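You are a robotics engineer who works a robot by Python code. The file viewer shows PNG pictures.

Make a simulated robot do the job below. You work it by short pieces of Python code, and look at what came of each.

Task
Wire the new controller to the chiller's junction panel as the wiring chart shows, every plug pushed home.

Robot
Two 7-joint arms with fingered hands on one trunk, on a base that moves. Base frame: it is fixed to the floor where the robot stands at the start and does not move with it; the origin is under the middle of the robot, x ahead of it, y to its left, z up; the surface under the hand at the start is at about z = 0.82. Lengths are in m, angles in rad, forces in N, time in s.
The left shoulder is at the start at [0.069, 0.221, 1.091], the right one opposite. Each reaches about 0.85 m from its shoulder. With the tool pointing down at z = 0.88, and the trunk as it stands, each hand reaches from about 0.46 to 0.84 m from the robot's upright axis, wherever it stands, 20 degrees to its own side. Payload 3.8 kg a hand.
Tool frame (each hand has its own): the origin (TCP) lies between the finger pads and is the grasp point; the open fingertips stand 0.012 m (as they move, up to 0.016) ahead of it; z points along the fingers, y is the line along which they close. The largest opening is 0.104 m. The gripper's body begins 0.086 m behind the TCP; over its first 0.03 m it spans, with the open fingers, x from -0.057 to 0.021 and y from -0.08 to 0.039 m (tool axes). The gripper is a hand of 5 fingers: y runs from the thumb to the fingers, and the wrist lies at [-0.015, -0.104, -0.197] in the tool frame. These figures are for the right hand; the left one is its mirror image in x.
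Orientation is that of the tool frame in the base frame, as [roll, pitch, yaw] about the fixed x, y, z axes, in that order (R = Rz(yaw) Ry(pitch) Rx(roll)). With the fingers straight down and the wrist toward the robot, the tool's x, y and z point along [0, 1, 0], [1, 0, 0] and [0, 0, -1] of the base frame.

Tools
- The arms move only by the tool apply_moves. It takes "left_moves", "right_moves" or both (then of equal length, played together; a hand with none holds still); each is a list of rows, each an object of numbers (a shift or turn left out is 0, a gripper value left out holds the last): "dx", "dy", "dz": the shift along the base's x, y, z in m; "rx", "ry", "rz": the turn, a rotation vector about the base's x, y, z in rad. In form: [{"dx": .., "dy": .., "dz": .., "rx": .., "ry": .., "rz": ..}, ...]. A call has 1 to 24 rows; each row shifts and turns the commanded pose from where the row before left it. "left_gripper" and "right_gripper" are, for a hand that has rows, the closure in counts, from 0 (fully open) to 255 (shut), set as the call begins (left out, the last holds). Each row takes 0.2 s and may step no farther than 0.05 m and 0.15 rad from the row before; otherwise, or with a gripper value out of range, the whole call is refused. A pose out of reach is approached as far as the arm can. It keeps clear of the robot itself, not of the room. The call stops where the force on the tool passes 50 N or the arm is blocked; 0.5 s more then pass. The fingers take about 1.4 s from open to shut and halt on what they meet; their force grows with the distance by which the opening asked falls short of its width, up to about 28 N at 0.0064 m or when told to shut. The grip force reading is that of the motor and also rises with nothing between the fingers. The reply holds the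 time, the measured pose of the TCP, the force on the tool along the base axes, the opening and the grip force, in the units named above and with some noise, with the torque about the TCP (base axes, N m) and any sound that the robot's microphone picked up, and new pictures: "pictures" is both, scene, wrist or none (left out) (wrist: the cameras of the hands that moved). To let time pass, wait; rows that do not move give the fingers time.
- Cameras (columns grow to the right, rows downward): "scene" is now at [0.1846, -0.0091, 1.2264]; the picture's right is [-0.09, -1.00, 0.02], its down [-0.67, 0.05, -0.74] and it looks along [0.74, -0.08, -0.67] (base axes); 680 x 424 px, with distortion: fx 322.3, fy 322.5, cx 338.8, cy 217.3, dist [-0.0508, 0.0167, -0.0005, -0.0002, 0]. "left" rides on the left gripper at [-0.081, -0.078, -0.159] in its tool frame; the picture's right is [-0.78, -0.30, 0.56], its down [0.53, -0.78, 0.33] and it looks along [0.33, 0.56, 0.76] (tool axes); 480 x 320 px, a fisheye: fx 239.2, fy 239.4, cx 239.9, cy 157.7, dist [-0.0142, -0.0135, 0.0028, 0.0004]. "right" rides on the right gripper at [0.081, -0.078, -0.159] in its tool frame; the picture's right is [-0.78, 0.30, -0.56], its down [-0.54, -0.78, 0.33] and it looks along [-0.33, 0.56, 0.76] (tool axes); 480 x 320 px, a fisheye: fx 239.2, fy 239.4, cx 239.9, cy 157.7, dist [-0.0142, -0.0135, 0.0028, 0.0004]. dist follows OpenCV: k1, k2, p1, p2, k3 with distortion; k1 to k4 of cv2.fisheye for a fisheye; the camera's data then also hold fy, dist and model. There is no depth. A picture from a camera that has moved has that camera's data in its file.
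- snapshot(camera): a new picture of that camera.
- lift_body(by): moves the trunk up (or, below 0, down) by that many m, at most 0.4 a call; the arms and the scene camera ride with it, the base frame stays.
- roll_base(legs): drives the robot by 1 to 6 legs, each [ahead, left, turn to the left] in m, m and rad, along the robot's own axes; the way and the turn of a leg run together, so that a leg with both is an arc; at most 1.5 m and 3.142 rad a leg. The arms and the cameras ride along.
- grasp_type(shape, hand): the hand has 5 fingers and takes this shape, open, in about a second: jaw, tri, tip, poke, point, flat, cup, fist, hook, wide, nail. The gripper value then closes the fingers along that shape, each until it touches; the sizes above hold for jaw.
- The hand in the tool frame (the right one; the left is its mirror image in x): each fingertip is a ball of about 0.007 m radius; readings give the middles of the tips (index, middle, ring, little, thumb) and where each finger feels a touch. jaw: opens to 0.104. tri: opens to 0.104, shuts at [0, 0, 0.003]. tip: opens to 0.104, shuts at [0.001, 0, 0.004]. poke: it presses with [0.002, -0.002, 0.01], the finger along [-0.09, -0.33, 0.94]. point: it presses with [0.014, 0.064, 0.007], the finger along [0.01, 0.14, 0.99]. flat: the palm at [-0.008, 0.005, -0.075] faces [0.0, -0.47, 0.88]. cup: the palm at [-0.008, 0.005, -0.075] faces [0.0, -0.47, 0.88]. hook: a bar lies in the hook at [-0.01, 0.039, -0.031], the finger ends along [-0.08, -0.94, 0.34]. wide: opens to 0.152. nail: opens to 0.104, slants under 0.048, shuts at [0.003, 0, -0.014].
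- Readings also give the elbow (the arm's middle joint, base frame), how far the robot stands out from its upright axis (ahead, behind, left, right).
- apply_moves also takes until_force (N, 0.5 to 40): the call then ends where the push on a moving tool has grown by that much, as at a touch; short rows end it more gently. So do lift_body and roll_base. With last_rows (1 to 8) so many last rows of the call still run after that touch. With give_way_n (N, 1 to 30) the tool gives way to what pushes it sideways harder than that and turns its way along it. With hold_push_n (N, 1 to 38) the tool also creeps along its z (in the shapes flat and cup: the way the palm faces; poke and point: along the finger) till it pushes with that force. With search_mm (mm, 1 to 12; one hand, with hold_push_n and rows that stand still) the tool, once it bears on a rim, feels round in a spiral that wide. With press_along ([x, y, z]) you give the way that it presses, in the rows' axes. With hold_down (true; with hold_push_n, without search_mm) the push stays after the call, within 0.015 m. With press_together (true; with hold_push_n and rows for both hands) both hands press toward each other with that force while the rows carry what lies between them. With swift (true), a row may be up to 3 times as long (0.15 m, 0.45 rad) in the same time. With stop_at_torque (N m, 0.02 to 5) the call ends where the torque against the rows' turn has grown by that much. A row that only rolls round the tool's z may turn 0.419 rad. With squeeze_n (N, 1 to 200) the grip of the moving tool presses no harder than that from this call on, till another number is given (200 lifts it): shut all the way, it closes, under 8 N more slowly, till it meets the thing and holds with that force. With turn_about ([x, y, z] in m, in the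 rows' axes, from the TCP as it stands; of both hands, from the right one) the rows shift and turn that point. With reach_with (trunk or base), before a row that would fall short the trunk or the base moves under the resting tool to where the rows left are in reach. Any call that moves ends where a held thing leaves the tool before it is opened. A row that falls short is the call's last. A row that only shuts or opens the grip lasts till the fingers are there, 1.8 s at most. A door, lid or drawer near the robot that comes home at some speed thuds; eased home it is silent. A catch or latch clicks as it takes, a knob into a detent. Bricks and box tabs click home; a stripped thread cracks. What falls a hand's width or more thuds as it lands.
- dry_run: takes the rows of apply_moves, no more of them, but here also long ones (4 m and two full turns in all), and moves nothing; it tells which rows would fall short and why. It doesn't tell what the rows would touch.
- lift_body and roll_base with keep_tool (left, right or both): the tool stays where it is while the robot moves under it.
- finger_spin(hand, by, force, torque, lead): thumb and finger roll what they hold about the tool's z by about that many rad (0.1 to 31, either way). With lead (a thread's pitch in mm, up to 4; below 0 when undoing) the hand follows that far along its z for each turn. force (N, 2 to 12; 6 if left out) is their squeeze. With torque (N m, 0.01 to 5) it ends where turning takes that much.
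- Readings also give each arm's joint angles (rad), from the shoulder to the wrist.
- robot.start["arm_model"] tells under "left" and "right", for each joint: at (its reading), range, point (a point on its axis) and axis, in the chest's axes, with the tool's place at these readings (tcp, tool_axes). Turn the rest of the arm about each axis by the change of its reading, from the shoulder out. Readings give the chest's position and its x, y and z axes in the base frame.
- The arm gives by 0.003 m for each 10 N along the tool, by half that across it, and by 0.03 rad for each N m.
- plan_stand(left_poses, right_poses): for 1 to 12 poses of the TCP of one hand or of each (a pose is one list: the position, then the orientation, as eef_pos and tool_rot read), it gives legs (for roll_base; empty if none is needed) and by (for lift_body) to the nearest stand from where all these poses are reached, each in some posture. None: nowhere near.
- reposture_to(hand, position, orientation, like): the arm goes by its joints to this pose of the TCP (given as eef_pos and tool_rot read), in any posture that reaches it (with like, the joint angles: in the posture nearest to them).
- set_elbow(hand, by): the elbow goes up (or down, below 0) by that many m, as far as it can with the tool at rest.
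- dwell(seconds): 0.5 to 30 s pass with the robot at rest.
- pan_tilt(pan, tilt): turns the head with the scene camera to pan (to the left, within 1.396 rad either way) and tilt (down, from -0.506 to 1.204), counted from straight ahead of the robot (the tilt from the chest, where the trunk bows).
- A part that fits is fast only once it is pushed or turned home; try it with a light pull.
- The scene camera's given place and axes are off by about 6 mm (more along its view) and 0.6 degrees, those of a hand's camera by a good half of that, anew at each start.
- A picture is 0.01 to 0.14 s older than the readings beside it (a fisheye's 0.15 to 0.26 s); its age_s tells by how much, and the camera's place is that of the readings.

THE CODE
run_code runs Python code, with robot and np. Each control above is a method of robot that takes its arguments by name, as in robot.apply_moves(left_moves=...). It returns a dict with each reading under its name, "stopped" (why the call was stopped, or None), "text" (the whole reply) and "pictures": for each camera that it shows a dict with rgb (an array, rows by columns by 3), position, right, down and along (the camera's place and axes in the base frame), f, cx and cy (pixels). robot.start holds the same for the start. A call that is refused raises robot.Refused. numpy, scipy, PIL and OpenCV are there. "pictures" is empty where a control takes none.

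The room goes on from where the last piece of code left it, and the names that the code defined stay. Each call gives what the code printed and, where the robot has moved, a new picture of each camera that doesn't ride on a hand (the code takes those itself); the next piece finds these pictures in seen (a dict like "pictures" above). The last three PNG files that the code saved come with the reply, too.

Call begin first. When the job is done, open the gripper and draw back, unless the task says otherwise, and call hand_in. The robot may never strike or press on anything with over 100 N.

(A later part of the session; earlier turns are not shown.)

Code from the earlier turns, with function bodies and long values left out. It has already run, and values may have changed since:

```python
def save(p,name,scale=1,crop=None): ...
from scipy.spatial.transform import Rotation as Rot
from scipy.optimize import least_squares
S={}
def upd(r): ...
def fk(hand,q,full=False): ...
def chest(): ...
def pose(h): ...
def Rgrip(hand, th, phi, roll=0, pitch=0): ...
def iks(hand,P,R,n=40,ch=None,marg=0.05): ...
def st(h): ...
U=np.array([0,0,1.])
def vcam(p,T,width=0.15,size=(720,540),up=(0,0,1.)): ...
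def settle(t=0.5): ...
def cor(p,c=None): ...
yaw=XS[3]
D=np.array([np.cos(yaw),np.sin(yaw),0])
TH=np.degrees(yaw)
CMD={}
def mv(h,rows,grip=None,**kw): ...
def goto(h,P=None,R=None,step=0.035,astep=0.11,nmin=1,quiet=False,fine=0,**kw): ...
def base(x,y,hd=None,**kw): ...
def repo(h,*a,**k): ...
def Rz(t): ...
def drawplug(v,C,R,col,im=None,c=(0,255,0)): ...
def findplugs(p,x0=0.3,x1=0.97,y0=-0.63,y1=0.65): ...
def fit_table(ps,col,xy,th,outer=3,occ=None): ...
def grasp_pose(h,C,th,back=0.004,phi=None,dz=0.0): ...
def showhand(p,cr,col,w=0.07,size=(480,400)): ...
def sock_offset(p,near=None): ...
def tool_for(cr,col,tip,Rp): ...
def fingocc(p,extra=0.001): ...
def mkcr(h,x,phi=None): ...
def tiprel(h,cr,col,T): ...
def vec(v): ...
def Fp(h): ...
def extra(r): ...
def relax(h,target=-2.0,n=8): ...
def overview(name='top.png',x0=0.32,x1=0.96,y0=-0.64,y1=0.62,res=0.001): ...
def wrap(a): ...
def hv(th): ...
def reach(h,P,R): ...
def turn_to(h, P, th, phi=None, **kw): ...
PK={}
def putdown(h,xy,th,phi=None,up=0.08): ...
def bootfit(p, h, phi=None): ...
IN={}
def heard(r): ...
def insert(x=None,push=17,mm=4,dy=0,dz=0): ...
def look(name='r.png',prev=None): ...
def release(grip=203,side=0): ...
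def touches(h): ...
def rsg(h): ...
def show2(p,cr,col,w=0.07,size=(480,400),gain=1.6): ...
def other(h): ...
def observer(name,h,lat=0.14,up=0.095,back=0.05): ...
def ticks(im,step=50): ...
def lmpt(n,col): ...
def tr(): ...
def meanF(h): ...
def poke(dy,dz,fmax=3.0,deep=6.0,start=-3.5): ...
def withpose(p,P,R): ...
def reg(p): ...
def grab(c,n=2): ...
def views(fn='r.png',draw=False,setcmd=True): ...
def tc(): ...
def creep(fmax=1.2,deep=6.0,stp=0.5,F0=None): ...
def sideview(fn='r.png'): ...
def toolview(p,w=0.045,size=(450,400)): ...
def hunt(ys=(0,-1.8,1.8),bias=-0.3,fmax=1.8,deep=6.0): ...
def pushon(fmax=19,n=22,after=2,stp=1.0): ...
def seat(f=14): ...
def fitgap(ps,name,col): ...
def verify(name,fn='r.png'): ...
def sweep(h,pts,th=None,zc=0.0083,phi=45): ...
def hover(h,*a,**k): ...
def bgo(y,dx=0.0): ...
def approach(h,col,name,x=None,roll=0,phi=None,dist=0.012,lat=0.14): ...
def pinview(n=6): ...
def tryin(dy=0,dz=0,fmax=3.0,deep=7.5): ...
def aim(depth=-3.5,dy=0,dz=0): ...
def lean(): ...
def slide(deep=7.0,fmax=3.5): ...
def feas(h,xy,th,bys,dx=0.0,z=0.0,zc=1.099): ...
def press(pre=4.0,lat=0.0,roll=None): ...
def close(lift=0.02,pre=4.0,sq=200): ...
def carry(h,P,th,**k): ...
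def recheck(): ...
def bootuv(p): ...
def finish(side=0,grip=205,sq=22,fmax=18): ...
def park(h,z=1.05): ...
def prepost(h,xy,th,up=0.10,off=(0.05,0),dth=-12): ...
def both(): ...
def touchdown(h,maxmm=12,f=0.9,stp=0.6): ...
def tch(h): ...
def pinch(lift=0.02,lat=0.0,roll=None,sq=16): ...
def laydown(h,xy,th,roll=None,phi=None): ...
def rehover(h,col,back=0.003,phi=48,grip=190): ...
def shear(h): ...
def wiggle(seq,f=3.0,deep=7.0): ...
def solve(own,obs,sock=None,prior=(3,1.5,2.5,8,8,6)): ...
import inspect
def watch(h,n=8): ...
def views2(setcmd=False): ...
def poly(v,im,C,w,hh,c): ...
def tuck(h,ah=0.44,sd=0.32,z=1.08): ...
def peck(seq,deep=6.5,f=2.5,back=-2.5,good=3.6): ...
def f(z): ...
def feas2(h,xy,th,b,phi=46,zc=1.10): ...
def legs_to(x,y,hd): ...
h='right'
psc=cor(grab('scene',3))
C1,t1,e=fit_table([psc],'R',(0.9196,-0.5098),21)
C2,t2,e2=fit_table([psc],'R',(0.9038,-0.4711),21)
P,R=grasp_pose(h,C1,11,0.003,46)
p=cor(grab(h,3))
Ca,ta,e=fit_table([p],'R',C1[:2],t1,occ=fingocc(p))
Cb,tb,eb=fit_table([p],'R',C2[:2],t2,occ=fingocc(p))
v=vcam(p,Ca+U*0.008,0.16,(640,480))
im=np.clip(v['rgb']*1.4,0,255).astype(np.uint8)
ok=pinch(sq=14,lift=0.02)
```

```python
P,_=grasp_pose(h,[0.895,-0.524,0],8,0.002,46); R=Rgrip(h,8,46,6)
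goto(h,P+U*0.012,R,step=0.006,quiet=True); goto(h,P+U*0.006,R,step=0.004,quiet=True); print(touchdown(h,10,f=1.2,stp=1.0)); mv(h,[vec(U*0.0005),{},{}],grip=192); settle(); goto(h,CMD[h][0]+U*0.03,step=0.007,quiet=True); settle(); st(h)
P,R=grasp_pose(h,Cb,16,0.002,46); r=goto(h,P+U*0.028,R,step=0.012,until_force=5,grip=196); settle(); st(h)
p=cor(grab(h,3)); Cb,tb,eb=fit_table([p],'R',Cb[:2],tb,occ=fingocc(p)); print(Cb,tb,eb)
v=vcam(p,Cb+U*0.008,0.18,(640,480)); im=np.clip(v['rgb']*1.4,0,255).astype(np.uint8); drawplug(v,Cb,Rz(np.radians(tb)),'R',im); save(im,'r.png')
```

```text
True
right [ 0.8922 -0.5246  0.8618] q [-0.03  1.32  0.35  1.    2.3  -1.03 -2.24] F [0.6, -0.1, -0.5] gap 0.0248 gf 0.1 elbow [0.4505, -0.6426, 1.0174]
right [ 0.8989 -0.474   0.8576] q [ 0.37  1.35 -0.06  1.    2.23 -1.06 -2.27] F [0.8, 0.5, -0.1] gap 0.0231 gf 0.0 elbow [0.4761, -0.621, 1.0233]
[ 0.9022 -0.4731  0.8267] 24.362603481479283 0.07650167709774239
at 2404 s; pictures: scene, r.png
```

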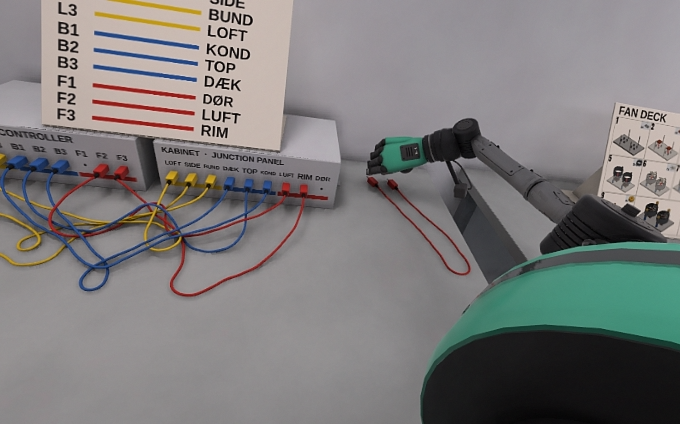

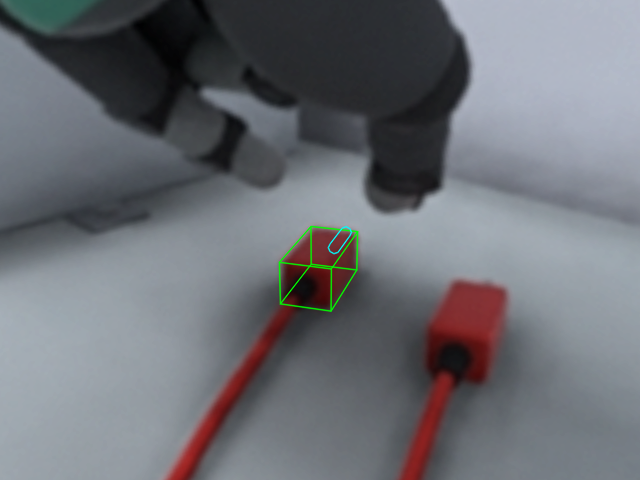

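```python
PK.update(h=h,col='R',C=Cb,th=16,rev=False,phi=46,back=0.002,toolw=p['tool'])
ok=pinch(sq=14,lift=0.02); print(ok); st(h)
if ok:
    r=goto(h,[0.83,-0.465,0.91],Rgrip(h,15,44),step=0.012,until_force=5); st(h)
    r=upd(robot.set_elbow(hand='right',by=0.08)); st(h); print(shear(h))
```

```text
touch 1.3 along -3.9 F [ 0.1  1.3 -0.6] shear [ -0.5 -14.7   0.5] [ -2.6 -15.3   0.4] gap 0.0109 14.0
True
right [ 0.8989 -0.4737  0.8531] q [ 0.45  1.26 -0.06  0.9   2.23 -1.12 -2.31] F [-0.3, -0.3, -0.2] gap 0.0109 gf 14.0 elbow [0.4734, -0.6139, 1.0106]
right [ 0.8308 -0.4654  0.9095] q [-0.37  1.22  0.85  1.46  1.97 -1.1  -1.93] F [0.5, 0.4, 0.2] gap 0.011 gf 14.2 elbow [0.4168, -0.6618, 1.0097]
right [ 0.8295 -0.4639  0.9096] q [-1.01  1.34  1.22  1.45  2.28 -0.92 -2.06] F [1.0, 0.2, -0.2] gap 0.0115 gf 14.0 elbow [0.4156, -0.6755, 1.0719]
[ -2.1 -15.1   0.4]
at 2427 s; pictures: scene, r2.png
```

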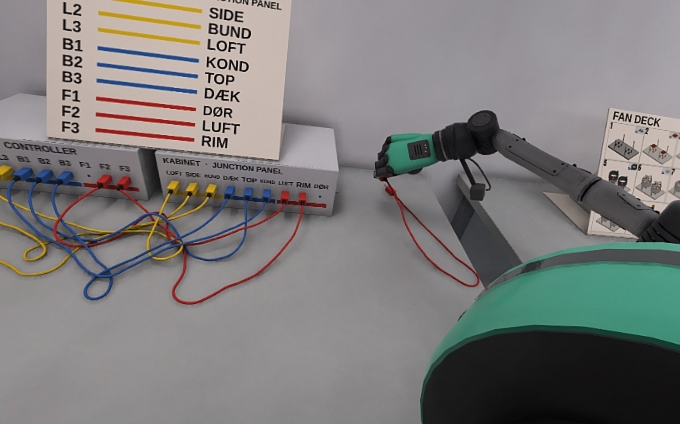

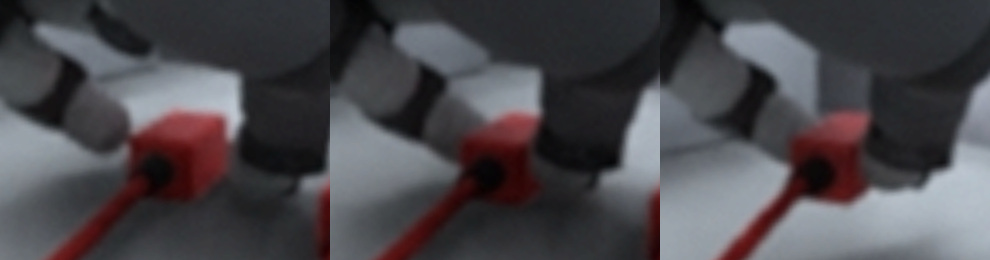

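```python
CMD.pop(h,None)
for P,th in (([0.74,-0.44,0.925],22),([0.65,-0.37,0.915],38),([0.58,-0.30,0.89],52)):
    R=Rgrip(h,th,40); t=reach(h,np.array(P),R).split('\n')[0]
    if 'every' not in t: print(t); break
    r=goto(h,P,R,step=0.015,astep=0.06,until_force=5); st(h)
    if r['stopped'] or S['right_elbow'][2]<0.96: break
print(shear(h))
```

```text
right [ 0.7413 -0.441   0.9261] q [-0.79  1.11  1.2   1.78  2.04 -1.14 -1.84] F [-0.9, 0.4, 0.1] gap 0.0107 gf 14.7 elbow [0.3689, -0.6943, 1.0239]
right [ 0.6518 -0.3703  0.916 ] q [-0.83  1.04  1.2   2.05  2.09 -1.18 -1.9 ] F [0.2, 0.4, -0.6] gap 0.0108 gf 14.1 elbow [0.3496, -0.697, 1.017]
right [ 0.5834 -0.2991  0.8905] q [-0.81  1.11  1.02  2.21  2.09 -1.11 -1.96] F [-0.4, -0.9, -0.2] gap 0.0114 gf 14.1 elbow [0.3659, -0.6939, 1.0201]
[ -2.  -14.7   1.1]
at 2442 s; pictures: scene
```

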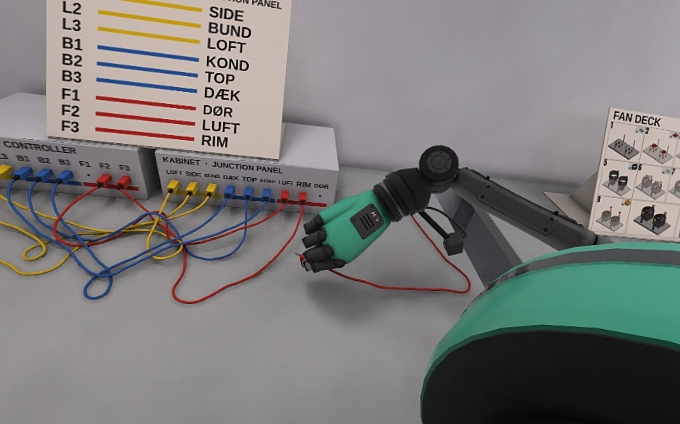

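```python
P,_=grasp_pose(h,[0.535,-0.235,0],62,0.002,46); R=Rgrip(h,62,46,6); print(reach(h,P,R)[:80])
r=goto(h,P+U*0.02,R,step=0.012,astep=0.06,until_force=5); st(h)
goto(h,P+U*0.007,R,step=0.004,quiet=True); print(touchdown(h,10,f=1.2,stp=1.0)); mv(h,[vec(U*0.0005),{},{}],grip=188); settle(); goto(h,CMD[h][0]+U*0.04,step=0.008,quiet=True); st(h)
goto(h,[0.66,-0.40,1.0],Rgrip(h,15,35)); st(h)
```

```text
every row is in reach
right fingertips at the last pose, as now bent (base frame
right [ 0.5343 -0.2398  0.8491] q [-0.78  1.21  0.75  2.22  2.24 -0.92 -2.23] F [-0.7, -0.2, 0.1] gap 0.0114 gf 14.4 elbow [0.3935, -0.6838, 1.025]
True
right [ 0.535  -0.2389  0.8722] q [-0.79  1.2   0.83  2.25  2.24 -0.96 -2.17] F [-0.2, -1.0, -0.1] gap 0.0269 gf 0.1 elbow [0.3897, -0.6844, 1.025]
right [ 0.6588 -0.3987  1.0009] q [-0.79  1.05  1.46  2.14  1.89 -1.26 -1.28] F [0.6, -0.1, 0.0] gap 0.0269 gf 0.0 elbow [0.3542, -0.6983, 1.0219]
at 2460 s; pictures: scene
```

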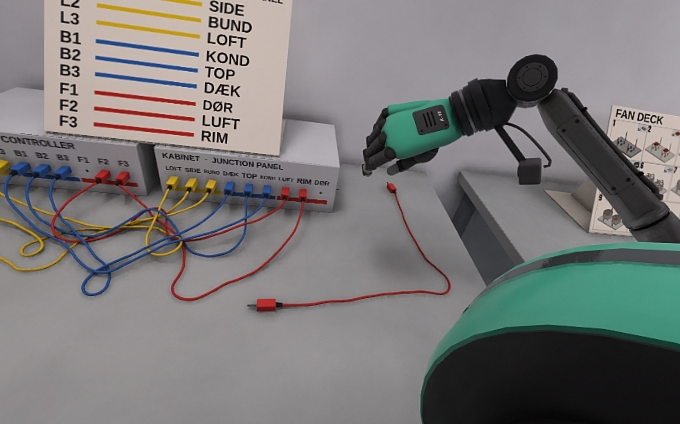

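```python
psc=cor(grab('scene',3)); o=findplugs(psc,0.80,0.97,-0.6,-0.42); print(o)
C1,t1,e=fit_table([psc],'R',o[0][1:3],10); print(C1,t1,e)
P,R=grasp_pose(h,C1,min(t1,14),0.004,46); print(reach(h,P,R)[:60]); goto(h,P+U*0.07-hv(11)*0.03,R,grip=190); r=goto(h,P+U*0.025,R,step=0.015,until_force=5); settle(); st(h)
p=cor(grab(h,3)); Ca,ta,e=fit_table([p],'R',C1[:2],t1,occ=fingocc(p)); print(Ca,ta,e)
v=vcam(p,Ca+U*0.008,0.14,(560,420)); im=np.clip(v['rgb']*1.4,0,255).astype(np.uint8); drawplug(v,Ca,Rz(np.radians(ta)),'R',im); save(im,'r.png')
```

```text
[('R', np.float64(0.8985491329479769), np.float64(-0.5214585741811175), 519)]
[ 0.8978 -0.5226  0.8267] 9.453505223080919 0.12099366717950889
every row is in reach
right fingertips at the last pose, as 
right [ 0.8927 -0.5238  0.8564] q [-0.5   1.51  0.47  1.03  2.64 -0.88 -2.41] F [0.1, 0.1, 0.4] gap 0.0261 gf 0.0 elbow [0.4597, -0.6435, 1.0747]
[ 0.8969 -0.5228  0.8267] 12.919234076124871 0.0672319634697241
at 2465 s; pictures: scene, r.png
```

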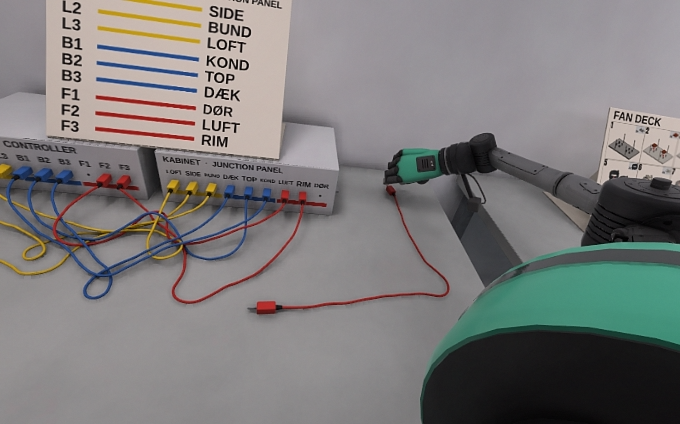

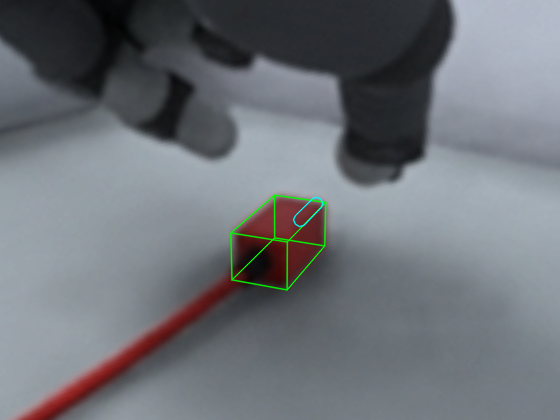

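```python
PK.update(h=h,col='R',C=Ca,th=12,rev=False,phi=47,back=0.003,toolw=p['tool'])
ok=pinch(sq=20,lift=0.02); print(ok); st(h)
```

```text
touch 1.9 along 0.3 F [-0.3 -0.   1.5] shear [  0.3 -15.5   1.1] [ -0.6 -14.6   0.7] gap 0.0082 20.0
True
right [ 0.8914 -0.5234  0.8535] q [ 0.13  1.32  0.19  0.91  2.35 -1.09 -2.36] F [0.5, 1.0, -0.9] gap 0.0082 gf 20.0 elbow [0.4578, -0.6383, 1.0193]
at 2480 s; pictures: scene, r2.png
```

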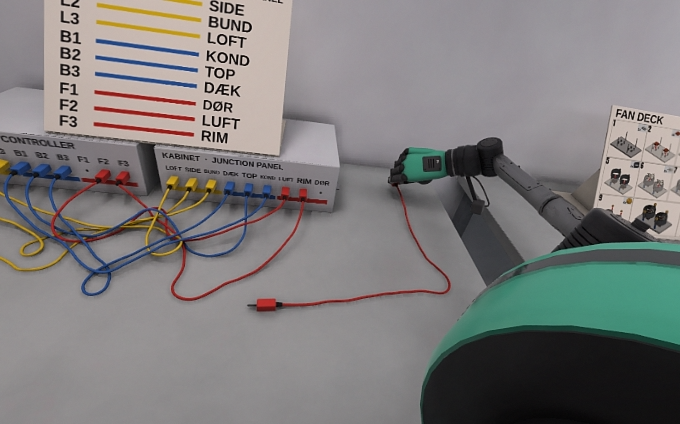

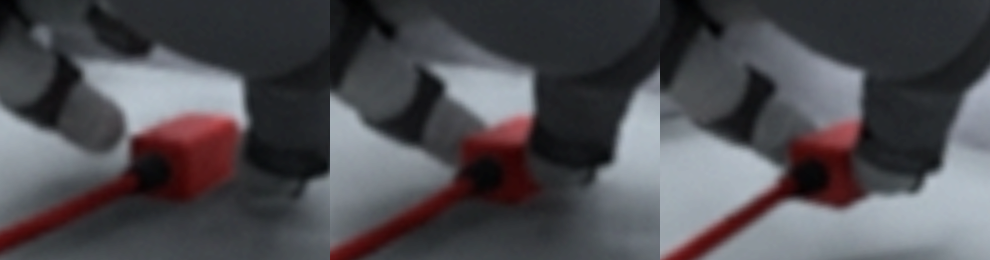

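```python
CMD.pop(h,None)
for P,th in (([0.83,-0.50,0.905],10),([0.74,-0.46,0.925],5),([0.69,-0.41,0.925],0)):
    r=goto(h,P,Rgrip(h,th,47),step=0.015,astep=0.06,until_force=5); st(h)
r=upd(robot.roll_base(legs=legs_to(0.05,-0.28,S['robot x, y, heading'][2]),keep_tool='right')); print(S['robot x, y, heading'],r['stopped']); st(h)
r=upd(robot.roll_base(legs=[[0,0,float(yaw-S['robot x, y, heading'][2])]],keep_tool='right')); CMD.clear(); print(S['robot x, y, heading'],r['stopped']); st(h); print(shear(h))
upd(robot.pan_tilt(pan=0,tilt=0.55))
```

```text
right [ 0.829  -0.4994  0.9051] q [-0.46  1.13  0.95  1.49  1.92 -1.04 -1.94] F [0.0, 0.5, -0.2] gap 0.0082 gf 20.0 elbow [0.3932, -0.6745, 0.9978]
right [ 0.7384 -0.4599  0.9249] q [-0.66  0.88  1.16  2.01  1.68 -0.99 -1.54] F [-0.3, 0.3, -0.2] gap 0.0082 gf 20.7 elbow [0.3244, -0.6905, 0.9751]
right [ 0.6896 -0.4096  0.9261] q [-0.74  0.81  1.15  2.31  1.41 -0.91 -1.19] F [-0.1, -0.3, -0.7] gap 0.0082 gf 19.9 elbow [0.2958, -0.6942, 0.9748]
[0.0523, -0.2807, 0.67] None
right [ 0.6898 -0.4101  0.9255] q [-0.71  0.84  1.16  2.21  1.47 -0.92 -1.27] F [0.0, -0.2, 0.8] gap 0.0082 gf 19.7 elbow [0.2833, -0.6751, 0.976]
[0.049, -0.2789, -0.054] None
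right [ 0.6891 -0.4134  0.9264] q [-0.96  2.32  1.01  1.74  1.96 -0.29 -1.24] F [-0.8, 0.1, 0.1] gap 0.0082 gf 19.8 elbow [0.3025, -0.7096, 1.1605]
[ -0.8 -15.    0.5]
at 2502 s; pictures: scene
```

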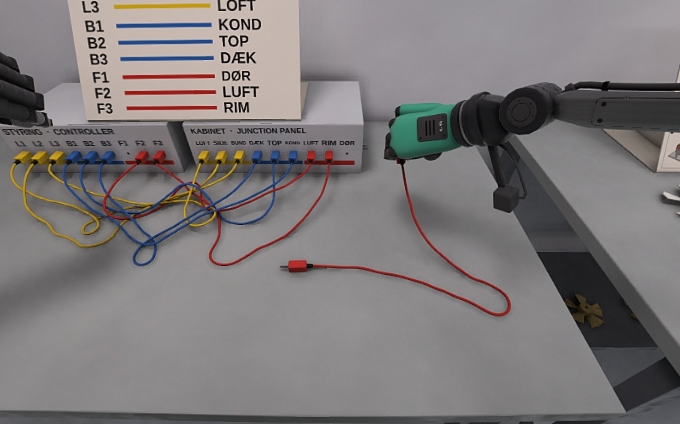

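```python
base(0.06-0.049*0.16,-0.16,keep_tool='right'); st('right')
approach('right','R','DOR',[PK['along']-1.0,-2.8,-1.5,-5,0,0],roll=0,dist=0.008,phi=47)
IN['dip']=0; watch('right',3); views2(True); print(lean(),meanF('right'))
```

```text
base [0.0539, -0.1631, -0.052] None
right [ 0.6888 -0.413   0.9268] q [-1.14  2.04  1.24  1.66  2.22 -0.53 -1.73] F [-0.1, 0.0, 1.2] gap 0.0082 gf 20.1 elbow [0.2498, -0.641, 1.115]
goto left stopped: None err [-0.0053 -0.0004 -0.0016] 0.002 F [-0.3, -0.3, 0.1]
right [ 0.7446 -0.3224  0.8782] q [-1.18  2.39  1.06  1.45  2.64 -0.25 -1.96] F [-0.2, 0.5, -0.3] gap 0.0082 gf 20.2 elbow [0.3268, -0.5769, 1.1212]
own [0. 0. 0.] [] 0 obs [ 0.4  0.3 -0.1] 1 0.01 tip [-6.9 -0.1  0.3]
thumb x -0.1 -0.1 -0.1 gf 20.0 gap 0.0082 [ -0.1 -15.8   1.9]
own [0. 0. 0.] [] 0 obs [ 0.5  0.4 -0.2] 1 0.01 tip [-6.8 -0.2  0.3]
47.033712716679624 [-0.0192 -0.2212 -0.5   ]
at 2518 s; pictures: scene, r.png
```

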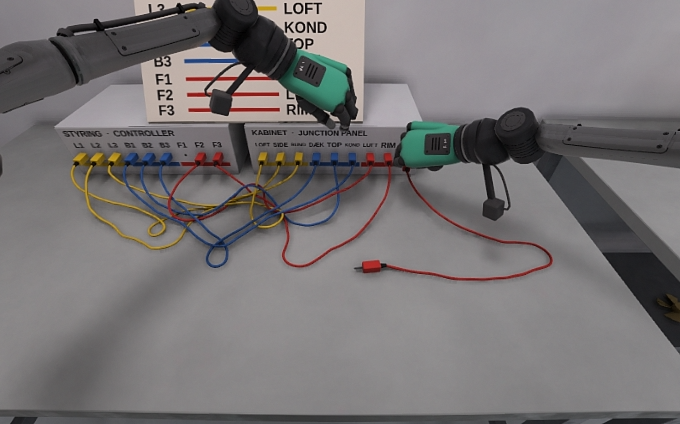

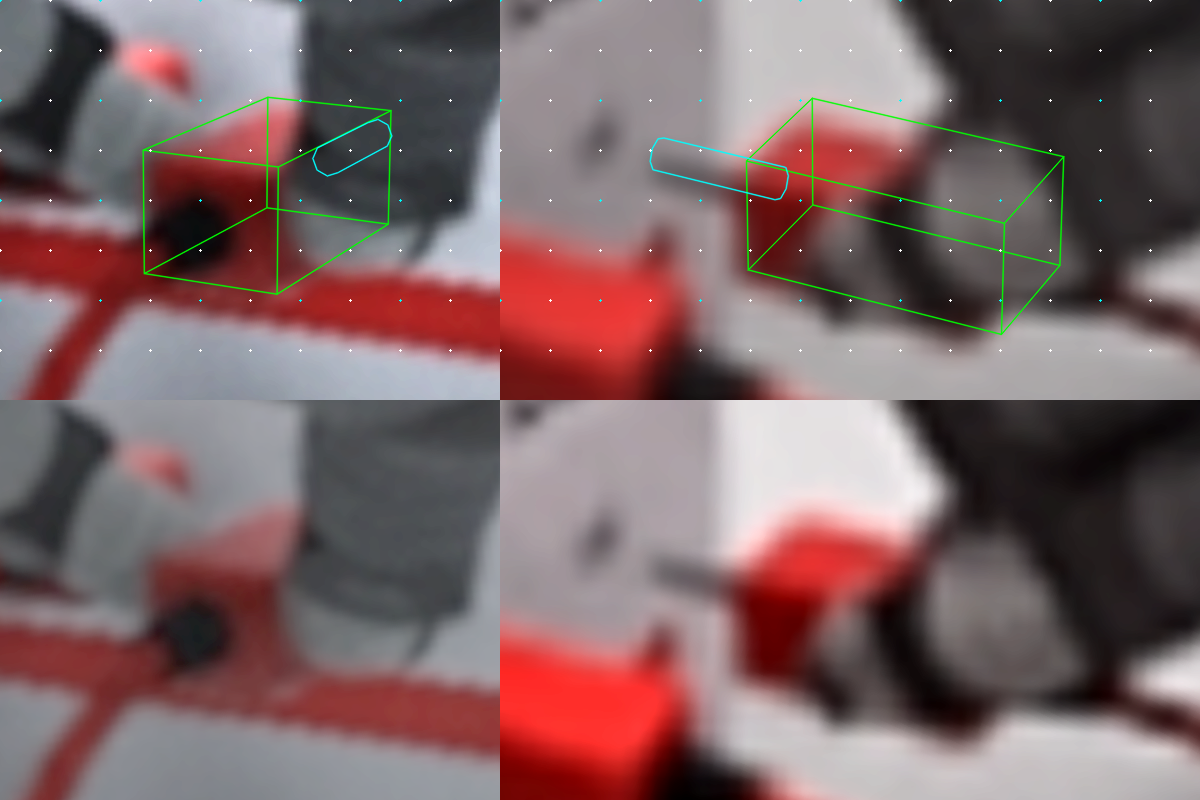

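```python
solve({'blt':(145,162),'brt':(268,175),'brd':(265,298,8),'flt':(280,105),'base':(205,228,8)},{'flt':(735,180,8),'fld':(742,282),'frt':(802,112,8),'tip':(650,166,4),'bld':(970,348,8)},sock=(600,138))
P,R=tool_for(IN['cr'],'R',IN['T']+D*0.024,IN['Rp']); print(reach('right',P,R)[:200])
Q,pts=iks('right',P,R,marg=0.0); m=(Q[:,0]<-0.9)&(Q[:,4]>1); print(Q[m].round(2))
```

```text
socket shift px [-1.  4.]
x [ 1.2 -2.2 -3.1 -5.7  0.4 -3.3 -0.5  0.2 -0.6] max res 1.4 tip [-5.3 -0.9 -2.1]
right hand would fall short: row 1 (row 1: joint 1, 5 at its end (1 is at the shoulder); short by 0.011 m and 0.035 rad; another posture of the arm reaches the last pose; with reach_with the robot loo
[]
at 2518 s; pictures: scene
```

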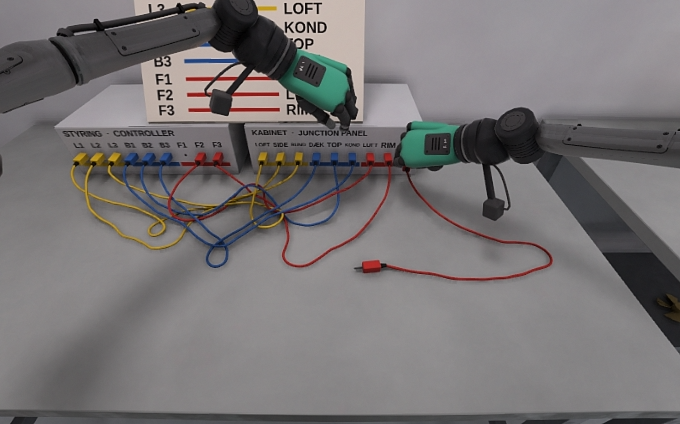

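```python
aim(-25,0,0); base(0.088,-0.185,keep_tool='both'); st('right')
P,R=tool_for(IN['cr'],'R',IN['T']+D*0.026,IN['Rp']); print(reach('right',P,R)[:200])
Q,pts=iks('right',P,R,marg=0.0); m=(Q[:,0]<-0.7)&(Q[:,4]>1); print(Q[m].round(2))
```

```text
base [0.0897, -0.1833, -0.056] None
right [ 0.724 -0.323  0.879] q [-1.07  2.3   0.96  1.7   2.62 -0.15 -1.95] F [0.4, 0.0, -0.4] gap 0.0082 gf 20.2 elbow [0.3387, -0.6177, 1.1364]
every row is in reach
right fingertips at the last pose, as now bent (base frame): [[0.778, -0.315, 0.874], [0.739, -0.334, 0.921], [0.745, -0.338, 0.939], [0.749, -0.341, 0.951], [0.778, -0.339, 0.87
[]
at 2521 s; pictures: scene
```

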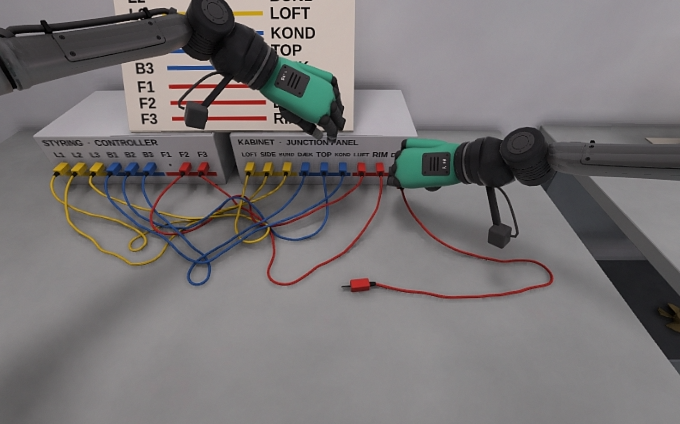

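```python
h='right'; CMD.pop(h,None); goto(h,[0.67,-0.36,0.93],Rgrip(h,TH,47),step=0.015,until_force=5); goto(h,[0.62,-0.53,0.98],Rgrip(h,TH,45),step=0.02,until_force=5); st(h)
q=np.array(S['right_joint angles']); like=q.copy(); like[0]+=np.pi; like[1]=np.pi-q[1]; like[2]-=np.pi; print(like.round(2))
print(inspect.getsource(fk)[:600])
```

```text
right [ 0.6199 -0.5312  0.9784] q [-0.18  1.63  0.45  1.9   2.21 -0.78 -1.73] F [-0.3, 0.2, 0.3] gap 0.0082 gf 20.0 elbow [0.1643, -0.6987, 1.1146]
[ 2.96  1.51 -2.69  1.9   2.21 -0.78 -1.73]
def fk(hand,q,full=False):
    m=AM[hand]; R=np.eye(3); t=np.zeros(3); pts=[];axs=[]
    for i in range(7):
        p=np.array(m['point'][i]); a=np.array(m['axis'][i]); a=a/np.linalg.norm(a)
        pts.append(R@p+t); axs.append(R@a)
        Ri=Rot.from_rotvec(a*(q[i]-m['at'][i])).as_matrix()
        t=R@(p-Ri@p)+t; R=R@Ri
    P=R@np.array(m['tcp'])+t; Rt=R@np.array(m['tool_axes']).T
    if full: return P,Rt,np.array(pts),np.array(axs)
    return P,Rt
at 2533 s; pictures: scene
```

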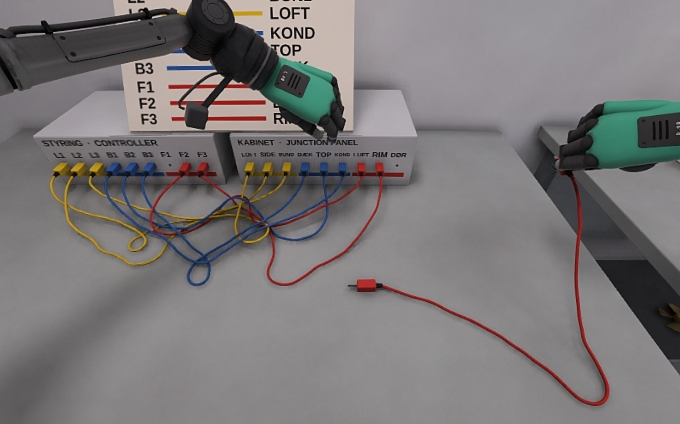

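```python
P,R=pose(h); Q,pts=iks(h,P,R,marg=0.05); m=(Q[:,0]>0.9)&(Q[:,4]>1)&(Q[:,5]<0); Q=Q[m]; best=None
for qq in Q:
    dev=max(np.linalg.norm(fk(h,q+(qq-q)*s_)[0]-fk(h,q)[0]) for s_ in np.linspace(0,1,11)); print(qq.round(2),round(dev,3))
    if qq[0]>1.2 and qq[0]<2.6 and (best is None or dev<best[0]): best=(dev,qq)
print(best)
if best and best[0]<0.09:
    repo(h,P,R,like=best[1]); st(h); print(shear(h))
```

```text
None
at 2533 s; pictures: none, as the robot has not moved
```

```python
P0,R0=fk(h,q); cands=[]
for q1 in (1.4,1.8,2.2):
    def f(z):
        Pp,Rr=fk(h,np.r_[q1,z]); return np.r_[(Pp-P0)*10,Rot.from_matrix(Rr@R0.T).as_rotvec()]
    z0=q[1:].copy(); z0[0]=1.55; z0[1]=q[2]-(q1-q[0]); s=least_squares(f,z0); qq=np.r_[q1,s.x]
    dev=max(np.linalg.norm(fk(h,q+(qq-q)*s_)[0]-P0) for s_ in np.linspace(0,1,11)); print(qq.round(2),round(s.cost,6),round(dev,3)); cands.append((dev,qq,s.cost))
dev,qq,c=cands[1]
if c<1e-4 and dev<0.09 and abs(qq[4])<2.8:
    repo(h,P,R,like=qq); st(h); print(shear(h))
```

```text
[ 1.4   1.54 -1.09  1.9   2.13 -0.83 -1.68] 0.0 0.015
[ 1.8   1.54 -1.5   1.9   2.14 -0.82 -1.69] 0.0 0.016
[ 2.2   1.54 -1.9   1.9   2.15 -0.81 -1.7 ] 0.0 0.017
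right [ 0.6225 -0.5324  0.9835] q [-0.19  1.62  0.48  1.9   2.2  -0.79 -1.72] F [1.5, 0.5, 1.4] gap 0.0082 gf 19.6 elbow [0.1635, -0.6981, 1.1078]
[ -1.1 -14.7   1.2]
at 2538 s; pictures: scene
```

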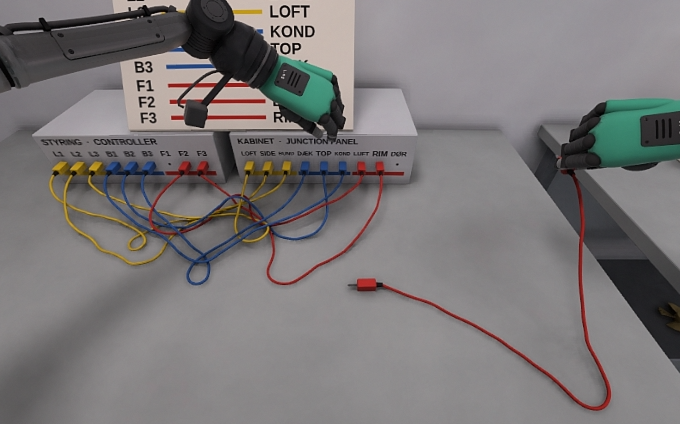

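```python
q=np.array(S['right_joint angles']); P2=np.array([0.62,-0.46,0.985]); R2=Rgrip(h,TH,45)
Q,pts=iks(h,P2,R2,marg=0.05); print(len(Q)); m=(Q[:,0]>1.5)&(Q[:,4]>0.5)&(Q[:,5]<0); Q=Q[m]; P0,_=fk(h,q); out=[]
for qq in Q:
    P1=fk(h,qq)[0]; dev=max(np.linalg.norm(fk(h,q+(qq-q)*s_)[0]-(P0+(P1-P0)*s_)) for s_ in np.linspace(0,1,11)); out.append((dev,qq))
for d_,qq in sorted(out,key=lambda x:x[0])[:6]: print(qq.round(2),round(d_,3))
```

```text
26
at 2538 s; pictures: none, as the robot has not moved
```

```python
Q,pts=iks(h,P2,R2,marg=0.05); print(Q.round(2)[:26]); 
r=upd(robot.set_elbow(hand='right',by=-0.09)); CMD.pop(h,None); st(h)
```

```text
[[-0.22  1.78  0.47  2.04  2.16 -0.6  -1.52]
 [ 2.67  1.42 -2.38  2.04 -1.09  0.66  1.68]
 [ 0.01  2.5  -0.12  2.04 -2.45 -0.48 -2.84]
 [ 0.66  0.59  0.14  2.04  1.25 -1.6  -1.38]
 [ 0.76  0.2   0.31  2.04  0.95 -1.92 -1.54]
 [ 0.02  2.36 -0.06  2.04 -2.76 -0.42 -2.6 ]
 [-0.33  1.75  0.59  2.04  2.1  -0.63 -1.49]
 [ 2.78 -0.32  2.51  2.04  1.71  1.35 -0.11]
 [-0.43  1.73  0.71  2.04  2.07 -0.65 -1.46]
 [ 2.79 -0.31  2.52  2.04  1.71  1.34 -0.11]
 [ 2.78 -0.32  2.51  2.04  1.71  1.35 -0.11]
 [ 0.03  2.19  0.02  2.04 -0.1   0.39  0.94]
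 [-0.81  1.69  1.12  2.04  1.99 -0.7  -1.42]
 [-1.1   1.68  1.43  2.04 -1.19  0.73  1.74]
 [-1.1   1.68  1.43  2.04 -1.19  0.73  1.74]
 [-0.09  1.86  0.3   2.04  2.29 -0.53 -1.61]
 [ 0.01  2.44 -0.1   2.04 -2.56 -0.45 -2.76]
 [ 2.78 -0.31  2.52  2.04  1.71  1.35 -0.11]
 [ 0.    2.52 -0.13  2.04  0.73  0.49  0.27]
 [ 0.02  2.32 -0.04  2.04  0.29  0.4   0.62]
 [ 0.7   0.42  0.21  2.04 -2.01  1.74  1.71]
 [ 0.65  0.69  0.1   2.04  1.32 -1.5  -1.35]
 [-1.1   1.68  1.42  2.04  1.96 -0.73 -1.41]
 [ 0.03  2.22  0.01  2.04 -0.    0.39  0.86]
 [ 2.78 -0.32  2.51  2.04  1.71  1.35 -0.11]
 [ 0.    2.51 -0.13  2.04  0.73  0.49  0.27]]
right [ 0.6193 -0.5318  0.9792] q [-0.18  1.62  0.48  1.9   2.19 -0.8  -1.71] F [-0.8, -0.3, -0.5] gap 0.0082 gf 20.0 elbow [0.1645, -0.6956, 1.1049]
at 2539 s; pictures: scene
```

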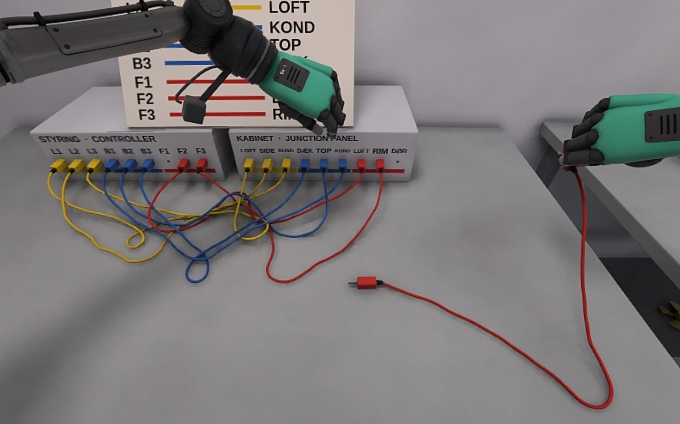

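```python
q=np.array(S['right_joint angles']); cP,cR=chest(); P0=fk(h,q)[0]; out=[]
P2=np.array([0.62,-0.42,0.985]); R2=Rgrip(h,TH,45); Pc=cR.T@(P2-cP); Rc=cR.T@R2
print((cP+cR@P0).round(3),pose(h)[0])
for q1 in (1.2,1.6,2.0):
    def f(z):
        Pp,Rr=fk(h,np.r_[q1,z]); return np.r_[(Pp-Pc)*10,Rot.from_matrix(Rr@Rc.T).as_rotvec()]
    s=least_squares(f,[1.3,0.3-q1,2.05,1.8,-0.7,-1.3]); qq=np.r_[q1,s.x]
    path=np.array([cP+cR@fk(h,q+(qq-q)*s_)[0] for s_ in np.linspace(0,1,11)]); print(qq.round(2),round(s.cost,6),path.min(0).round(3),path.max(0).round(3)); out.append(qq)
r=repo(h,P2,R2,like=out[2]); st(h); print(shear(h)); print([l for l in r['text'].split('\n') if ':' not in l or 'post' in l][:5])
```

```text
[ 0.62  -0.532  0.98 ] [ 0.6193 -0.5318  0.9792]
[ 1.2   1.34 -0.8   2.1   1.69 -0.85 -1.18] 0.0 [ 0.613 -0.533  0.971] [ 0.62  -0.42   0.985]
[ 1.6   1.39 -1.24  2.1   1.76 -0.76 -1.19] 0.0 [ 0.615 -0.533  0.973] [ 0.62  -0.42   0.985]
[ 2.    1.4  -1.66  2.1   1.82 -0.7  -1.21] 0.0 [ 0.617 -0.532  0.973] [ 0.621 -0.42   0.985]
right [ 0.6202 -0.4201  0.9845] q [-0.35  1.81  0.72  2.11  2.01 -0.62 -1.28] F [0.0, 0.3, -0.4] gap 0.0082 gf 20.3 elbow [0.2054, -0.6853, 1.1288]
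[ -1.4 -14.8   1.2]
[]
at 2543 s; pictures: scene
```

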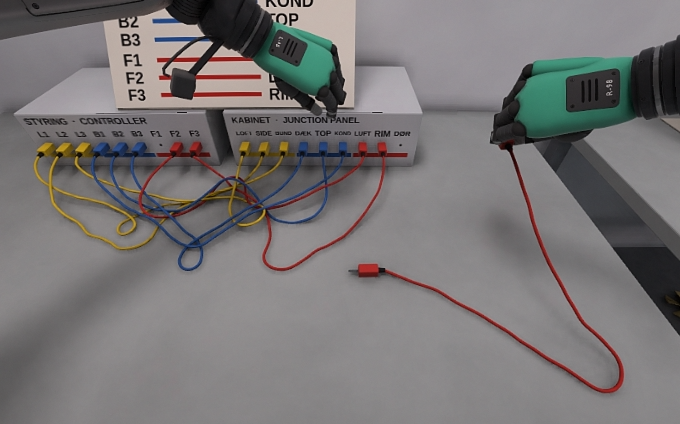

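```python
print(S['chest position'],S['chest axes'][0],S['robot x, y, heading'])
Pe,Re=tool_for(IN['cr'],'R',IN['T']+D*0.022,IN['Rp'])
def sol(b,q1,P,R,seed):
    cR=Rz(b[2])@Rot.from_euler('y',0.208).as_matrix(); cP=np.array([b[0]+0.028*np.cos(b[2]),b[1]+0.028*np.sin(b[2]),1.10]); Pc=cR.T@(P-cP); Rc=cR.T@R
    def f(z):
        Pp,Rr=fk('right',np.r_[q1,z]); return np.r_[(Pp-Pc)*10,Rot.from_matrix(Rr@Rc.T).as_rotvec()]
    s=least_squares(f,seed); return np.r_[q1,s.x],s.cost
for b in ((0.06,-0.10,-0.05),(0.06,-0.03,-0.05),(0.06,-0.15,0.3),(0.06,-0.08,0.3),(0.06,-0.15,0.5),(0.06,-0.22,0.5)):
    print(b,[ (sol(b,q1,Pe,Re,[2.2,1.1,1.4,2.5,-0.5,-1.9])[0].round(2).tolist()) for q1 in (-1.05,)])
```

```text
[0.1262, -0.1823, 1.0764] [0.9703, -0.0527, -0.2359] [0.0897, -0.1833, -0.056]
(0.06, -0.1, -0.05) [[-1.05, 2.47, 0.75, 1.22, 3.44, -0.5, -2.64]]
(0.06, -0.03, -0.05) [[-1.05, 2.43, 0.66, 1.09, 3.5, -0.68, -2.7]]
(0.06, -0.15, 0.3) [[-1.05, 1.78, 0.98, 1.64, 2.49, -0.34, -1.97]]
(0.06, -0.08, 0.3) [[-1.05, 1.68, 1.0, 1.54, 2.63, -0.51, -2.19]]
(0.06, -0.15, 0.5) [[-1.05, 1.38, 1.08, 1.76, 2.19, -0.44, -1.81]]
(0.06, -0.22, 0.5) [[-1.05, 1.51, 1.04, 1.83, 1.87, -0.31, -1.42]]
at 2543 s; pictures: none, as the robot has not moved
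```

```python
park('left')
r=upd(robot.roll_base(legs=legs_to(0.045,-0.18,S['robot x, y, heading'][2]),keep_tool='right'))
r=upd(robot.roll_base(legs=[[0,0,0.45]],keep_tool='right')); print(S['robot x, y, heading'],r['stopped']); st(h)
r=upd(robot.set_elbow(hand='right',by=float(0.99-S['right_elbow'][2]))); st(h)
for k in range(3):
    r=upd(robot.roll_base(legs=[[0,0,-0.15]],keep_tool='right')); st(h)
    if S['right_elbow'][2]>1.01: r=upd(robot.set_elbow(hand='right',by=float(0.99-S['right_elbow'][2]))); st(h)
CMD.clear(); print(S['robot x, y, heading'],shear(h))
```

```text
[0.045, -0.177, 0.4] None
right [ 0.6196 -0.4199  0.985 ] q [-0.3   0.96  1.1   2.18  1.62 -1.29 -1.29] F [-0.4, 0.4, -0.3] gap 0.0082 gf 19.6 elbow [0.2377, -0.6127, 0.9412]
right [ 0.6195 -0.4199  0.9851] q [-0.61  1.02  1.27  2.18  1.73 -1.12 -1.31] F [-0.5, -0.9, 0.1] gap 0.0082 gf 20.0 elbow [0.216, -0.6299, 0.9854]
right [ 0.6205 -0.421   0.9858] q [-0.58  1.29  1.1   2.12  1.76 -0.96 -1.27] F [0.0, 0.4, -0.3] gap 0.0082 gf 20.3 elbow [0.2084, -0.6604, 1.0296]
right [ 0.6203 -0.421   0.9855] q [-0.2   1.2   0.81  2.12  1.66 -1.09 -1.25] F [0.7, -0.5, -0.7] gap 0.0082 gf 19.9 elbow [0.2219, -0.6448, 0.992]
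right [ 0.6213 -0.4201  0.9852] q [-0.17  1.63  0.55  2.03  1.92 -0.74 -1.3 ] F [0.1, -0.1, 0.1] gap 0.0082 gf 20.4 elbow [0.2019, -0.6756, 1.0982]
right [ 0.6205 -0.4197  0.9834] q [-0.18  1.61  0.6   2.04  1.91 -0.77 -1.29] F [-0.8, -1.4, -2.3] gap 0.0082 gf 20.1 elbow [0.2049, -0.6759, 1.0839]
right [ 0.622  -0.4201  0.9863] q [-0.42  1.98  0.71  1.93  2.24 -0.55 -1.47] F [0.3, 0.7, -0.3] gap 0.0082 gf 20.3 elbow [0.1931, -0.6682, 1.1615]
right [ 0.6223 -0.4202  0.986 ] q [-0.69  1.9   1.04  1.93  2.05 -0.64 -1.35] F [0.9, -0.2, -0.6] gap 0.0082 gf 19.8 elbow [0.1984, -0.6772, 1.1238]
[0.0428, -0.1739, -0.054] [ -0.2 -15.6   0.9]
at 2565 s; pictures: scene
```

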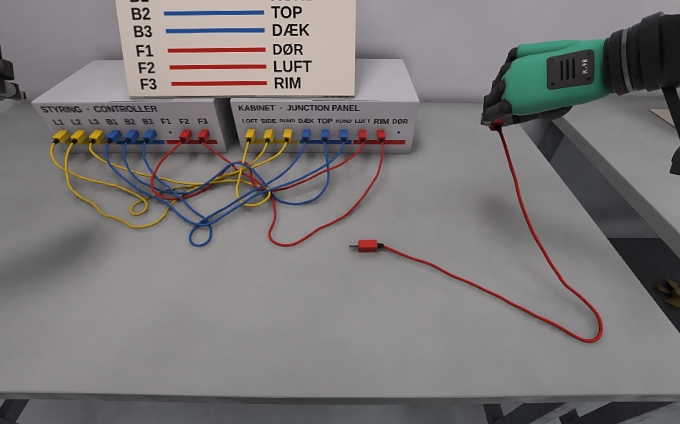

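```python
def qs(): return '%.2f %s el %s'%(S['robot x, y, heading'][2],np.round(S['right_joint angles'],2).tolist(),np.round(S['right_elbow'],3).tolist())
r=upd(robot.roll_base(legs=[[0,0,0.35]],keep_tool='right')); print(qs())
for k in range(9):
    if abs(S['right_elbow'][2]-0.955)>0.01: r=upd(robot.set_elbow(hand='right',by=float(0.955-S['right_elbow'][2]))); print('  e',qs())
    if S['robot x, y, heading'][2]<yaw+0.02 or S['right_joint angles'][0]>0.75: break
    r=upd(robot.roll_base(legs=[[0,0,-0.05]],keep_tool='right')); print(qs())
CMD.clear(); print(shear(h))
```

```text
0.30 [-0.52, 1.2, 1.14, 2.15, 1.73, -1.06, -1.26] el [0.218, -0.648, 1.002]
  e 0.30 [-0.13, 1.09, 0.86, 2.15, 1.61, -1.23, -1.25] el [0.242, -0.628, 0.953]
0.25 [-0.1, 1.19, 0.76, 2.12, 1.64, -1.15, -1.24] el [0.233, -0.644, 0.979]
  e 0.25 [0.08, 1.1, 0.65, 2.12, 1.57, -1.25, -1.23] el [0.243, -0.632, 0.952]
0.20 [0.15, 1.21, 0.51, 2.1, 1.61, -1.16, -1.22] el [0.236, -0.649, 0.975]
  e 0.20 [0.25, 1.13, 0.46, 2.1, 1.56, -1.23, -1.22] el [0.244, -0.637, 0.957]
0.15 [0.39, 1.23, 0.25, 2.07, 1.61, -1.14, -1.21] el [0.238, -0.652, 0.983]
  e 0.15 [0.45, 1.12, 0.24, 2.06, 1.54, -1.24, -1.21] el [0.249, -0.635, 0.96]
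0.10 [0.64, 1.13, 0.03, 2.03, 1.54, -1.21, -1.2] el [0.248, -0.643, 0.964]
0.05 [0.79, 1.06, -0.13, 2.0, 1.5, -1.23, -1.2] el [0.247, -0.644, 0.963]
[ -0.5 -14.9   1.8]
at 2579 s; pictures: scene
```

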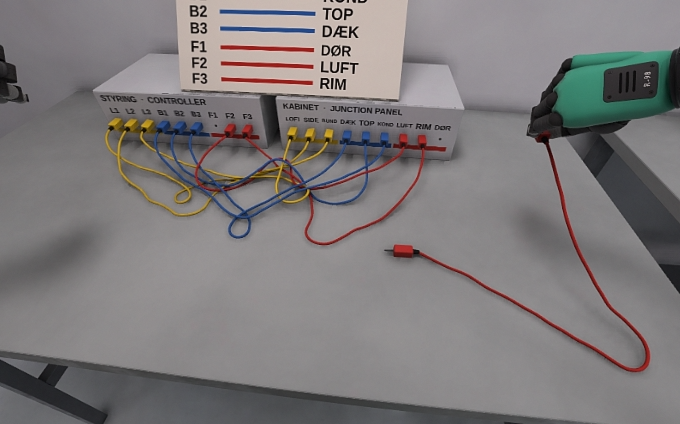

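```python
r=upd(robot.roll_base(legs=[[0,0,float(yaw-S['robot x, y, heading'][2])]],keep_tool='right')); print(qs())
base(0.05,-0.21,keep_tool='right'); print(qs())
r=upd(robot.set_elbow(hand='right',by=float(1.08-S['right_elbow'][2]))); print(qs()); CMD.clear()
x=IN['x'].copy()
if S['right_joint angles'][0]>1.2:
    approach('right','R','DOR',x,roll=0,dist=0.007,phi=47); IN['dip']=0; watch('right',3); views2(True); print(lean(),meanF('right'))
    P,R=tool_for(IN['cr'],'R',IN['T']+D*0.026,IN['Rp']); print(reach('right',P,R)[:60])
```

```text
-0.05 [1.0, 0.9, -0.33, 1.92, 1.42, -1.28, -1.21] el [0.253, -0.632, 0.95]
base [0.0503, -0.2081, -0.047] None
-0.05 [1.03, 0.86, -0.38, 1.98, 1.35, -1.28, -1.12] el [0.267, -0.656, 0.948]
-0.05 [1.79, 1.21, -1.36, 1.98, 1.71, -0.81, -1.1] el [0.233, -0.704, 1.078]
right [ 0.7439 -0.3259  0.8788] q [ 1.51  0.73 -1.41  1.44  1.76 -0.49 -1.43] F [-0.4, -0.6, 0.1] gap 0.0085 gf 19.6 elbow [0.3291, -0.6163, 1.0322]
own [0. 0. 0.] [] 0 obs [0.7 0.3 0. ] 1 0.01 tip [-6.9 -0.5  0.8]
thumb x 0.5 0.5 0.5 gf 19.8 gap 0.0085 [ -0.  -14.9   1. ]
own [0. 0. 0.] [] 0 obs [0.7 0.3 0.1] 1 0.01 tip [-6.9 -0.5  0.8]
47.67647585151656 [ 0.1425 -0.2533 -0.1   ]
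every row is in reach
right fingertips at the last pose, as
at 2596 s; pictures: scene, r.png
```

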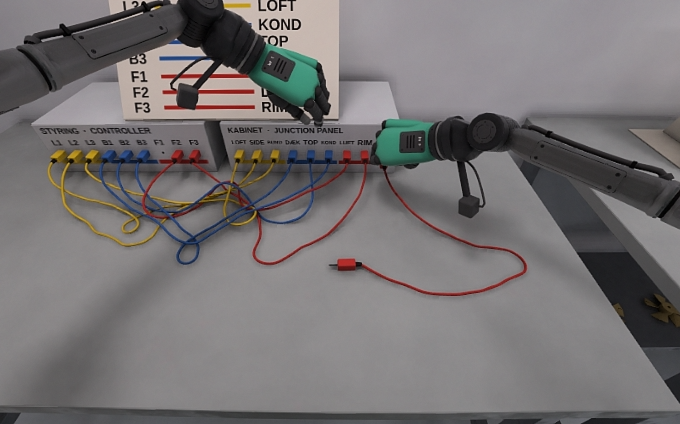

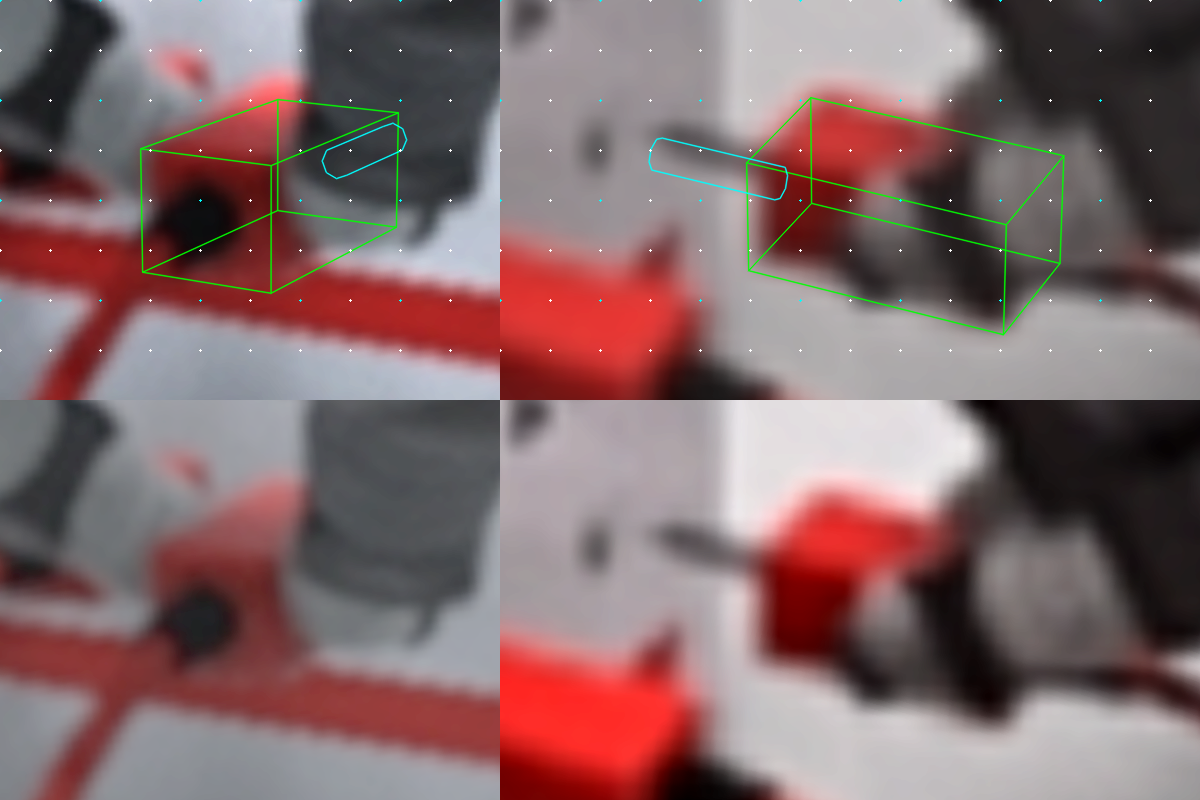

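```python
solve({'blt':(152,150),'brt':(275,163),'brd':(272,288,8),'flt':(280,75),'base':(210,215,8)},{'flt':(760,155,8),'fld':(762,258),'frt':(825,88,8),'tip':(658,135,4),'bld':(1003,325,8)},sock=(596,149))
aim(-3,-0.4,0); print(lean()); ok=slide(6.5,2.5); both()
```

```text
socket shift px [-0. -1.]
x [ 1.4 -2.4 -1.7 -4.6 -3.  -1.7 -0.7  0.1 -0.4] max res 1.5 tip [-7.3 -0.1  3.6]
44.14488808798045
slide -1.0:-0.2 1.0:0.6 2.3:0.1 3.5:1.2 4.8:2.2 6.0:3.4 F [-3.4 -1.9  0.1] 19.9
own [0. 0. 0.] [] 0 obs [0. 0. 0.] 0 0 tip [ 6.  -0.4 -0. ]
at 2605 s; pictures: scene, r.png
```

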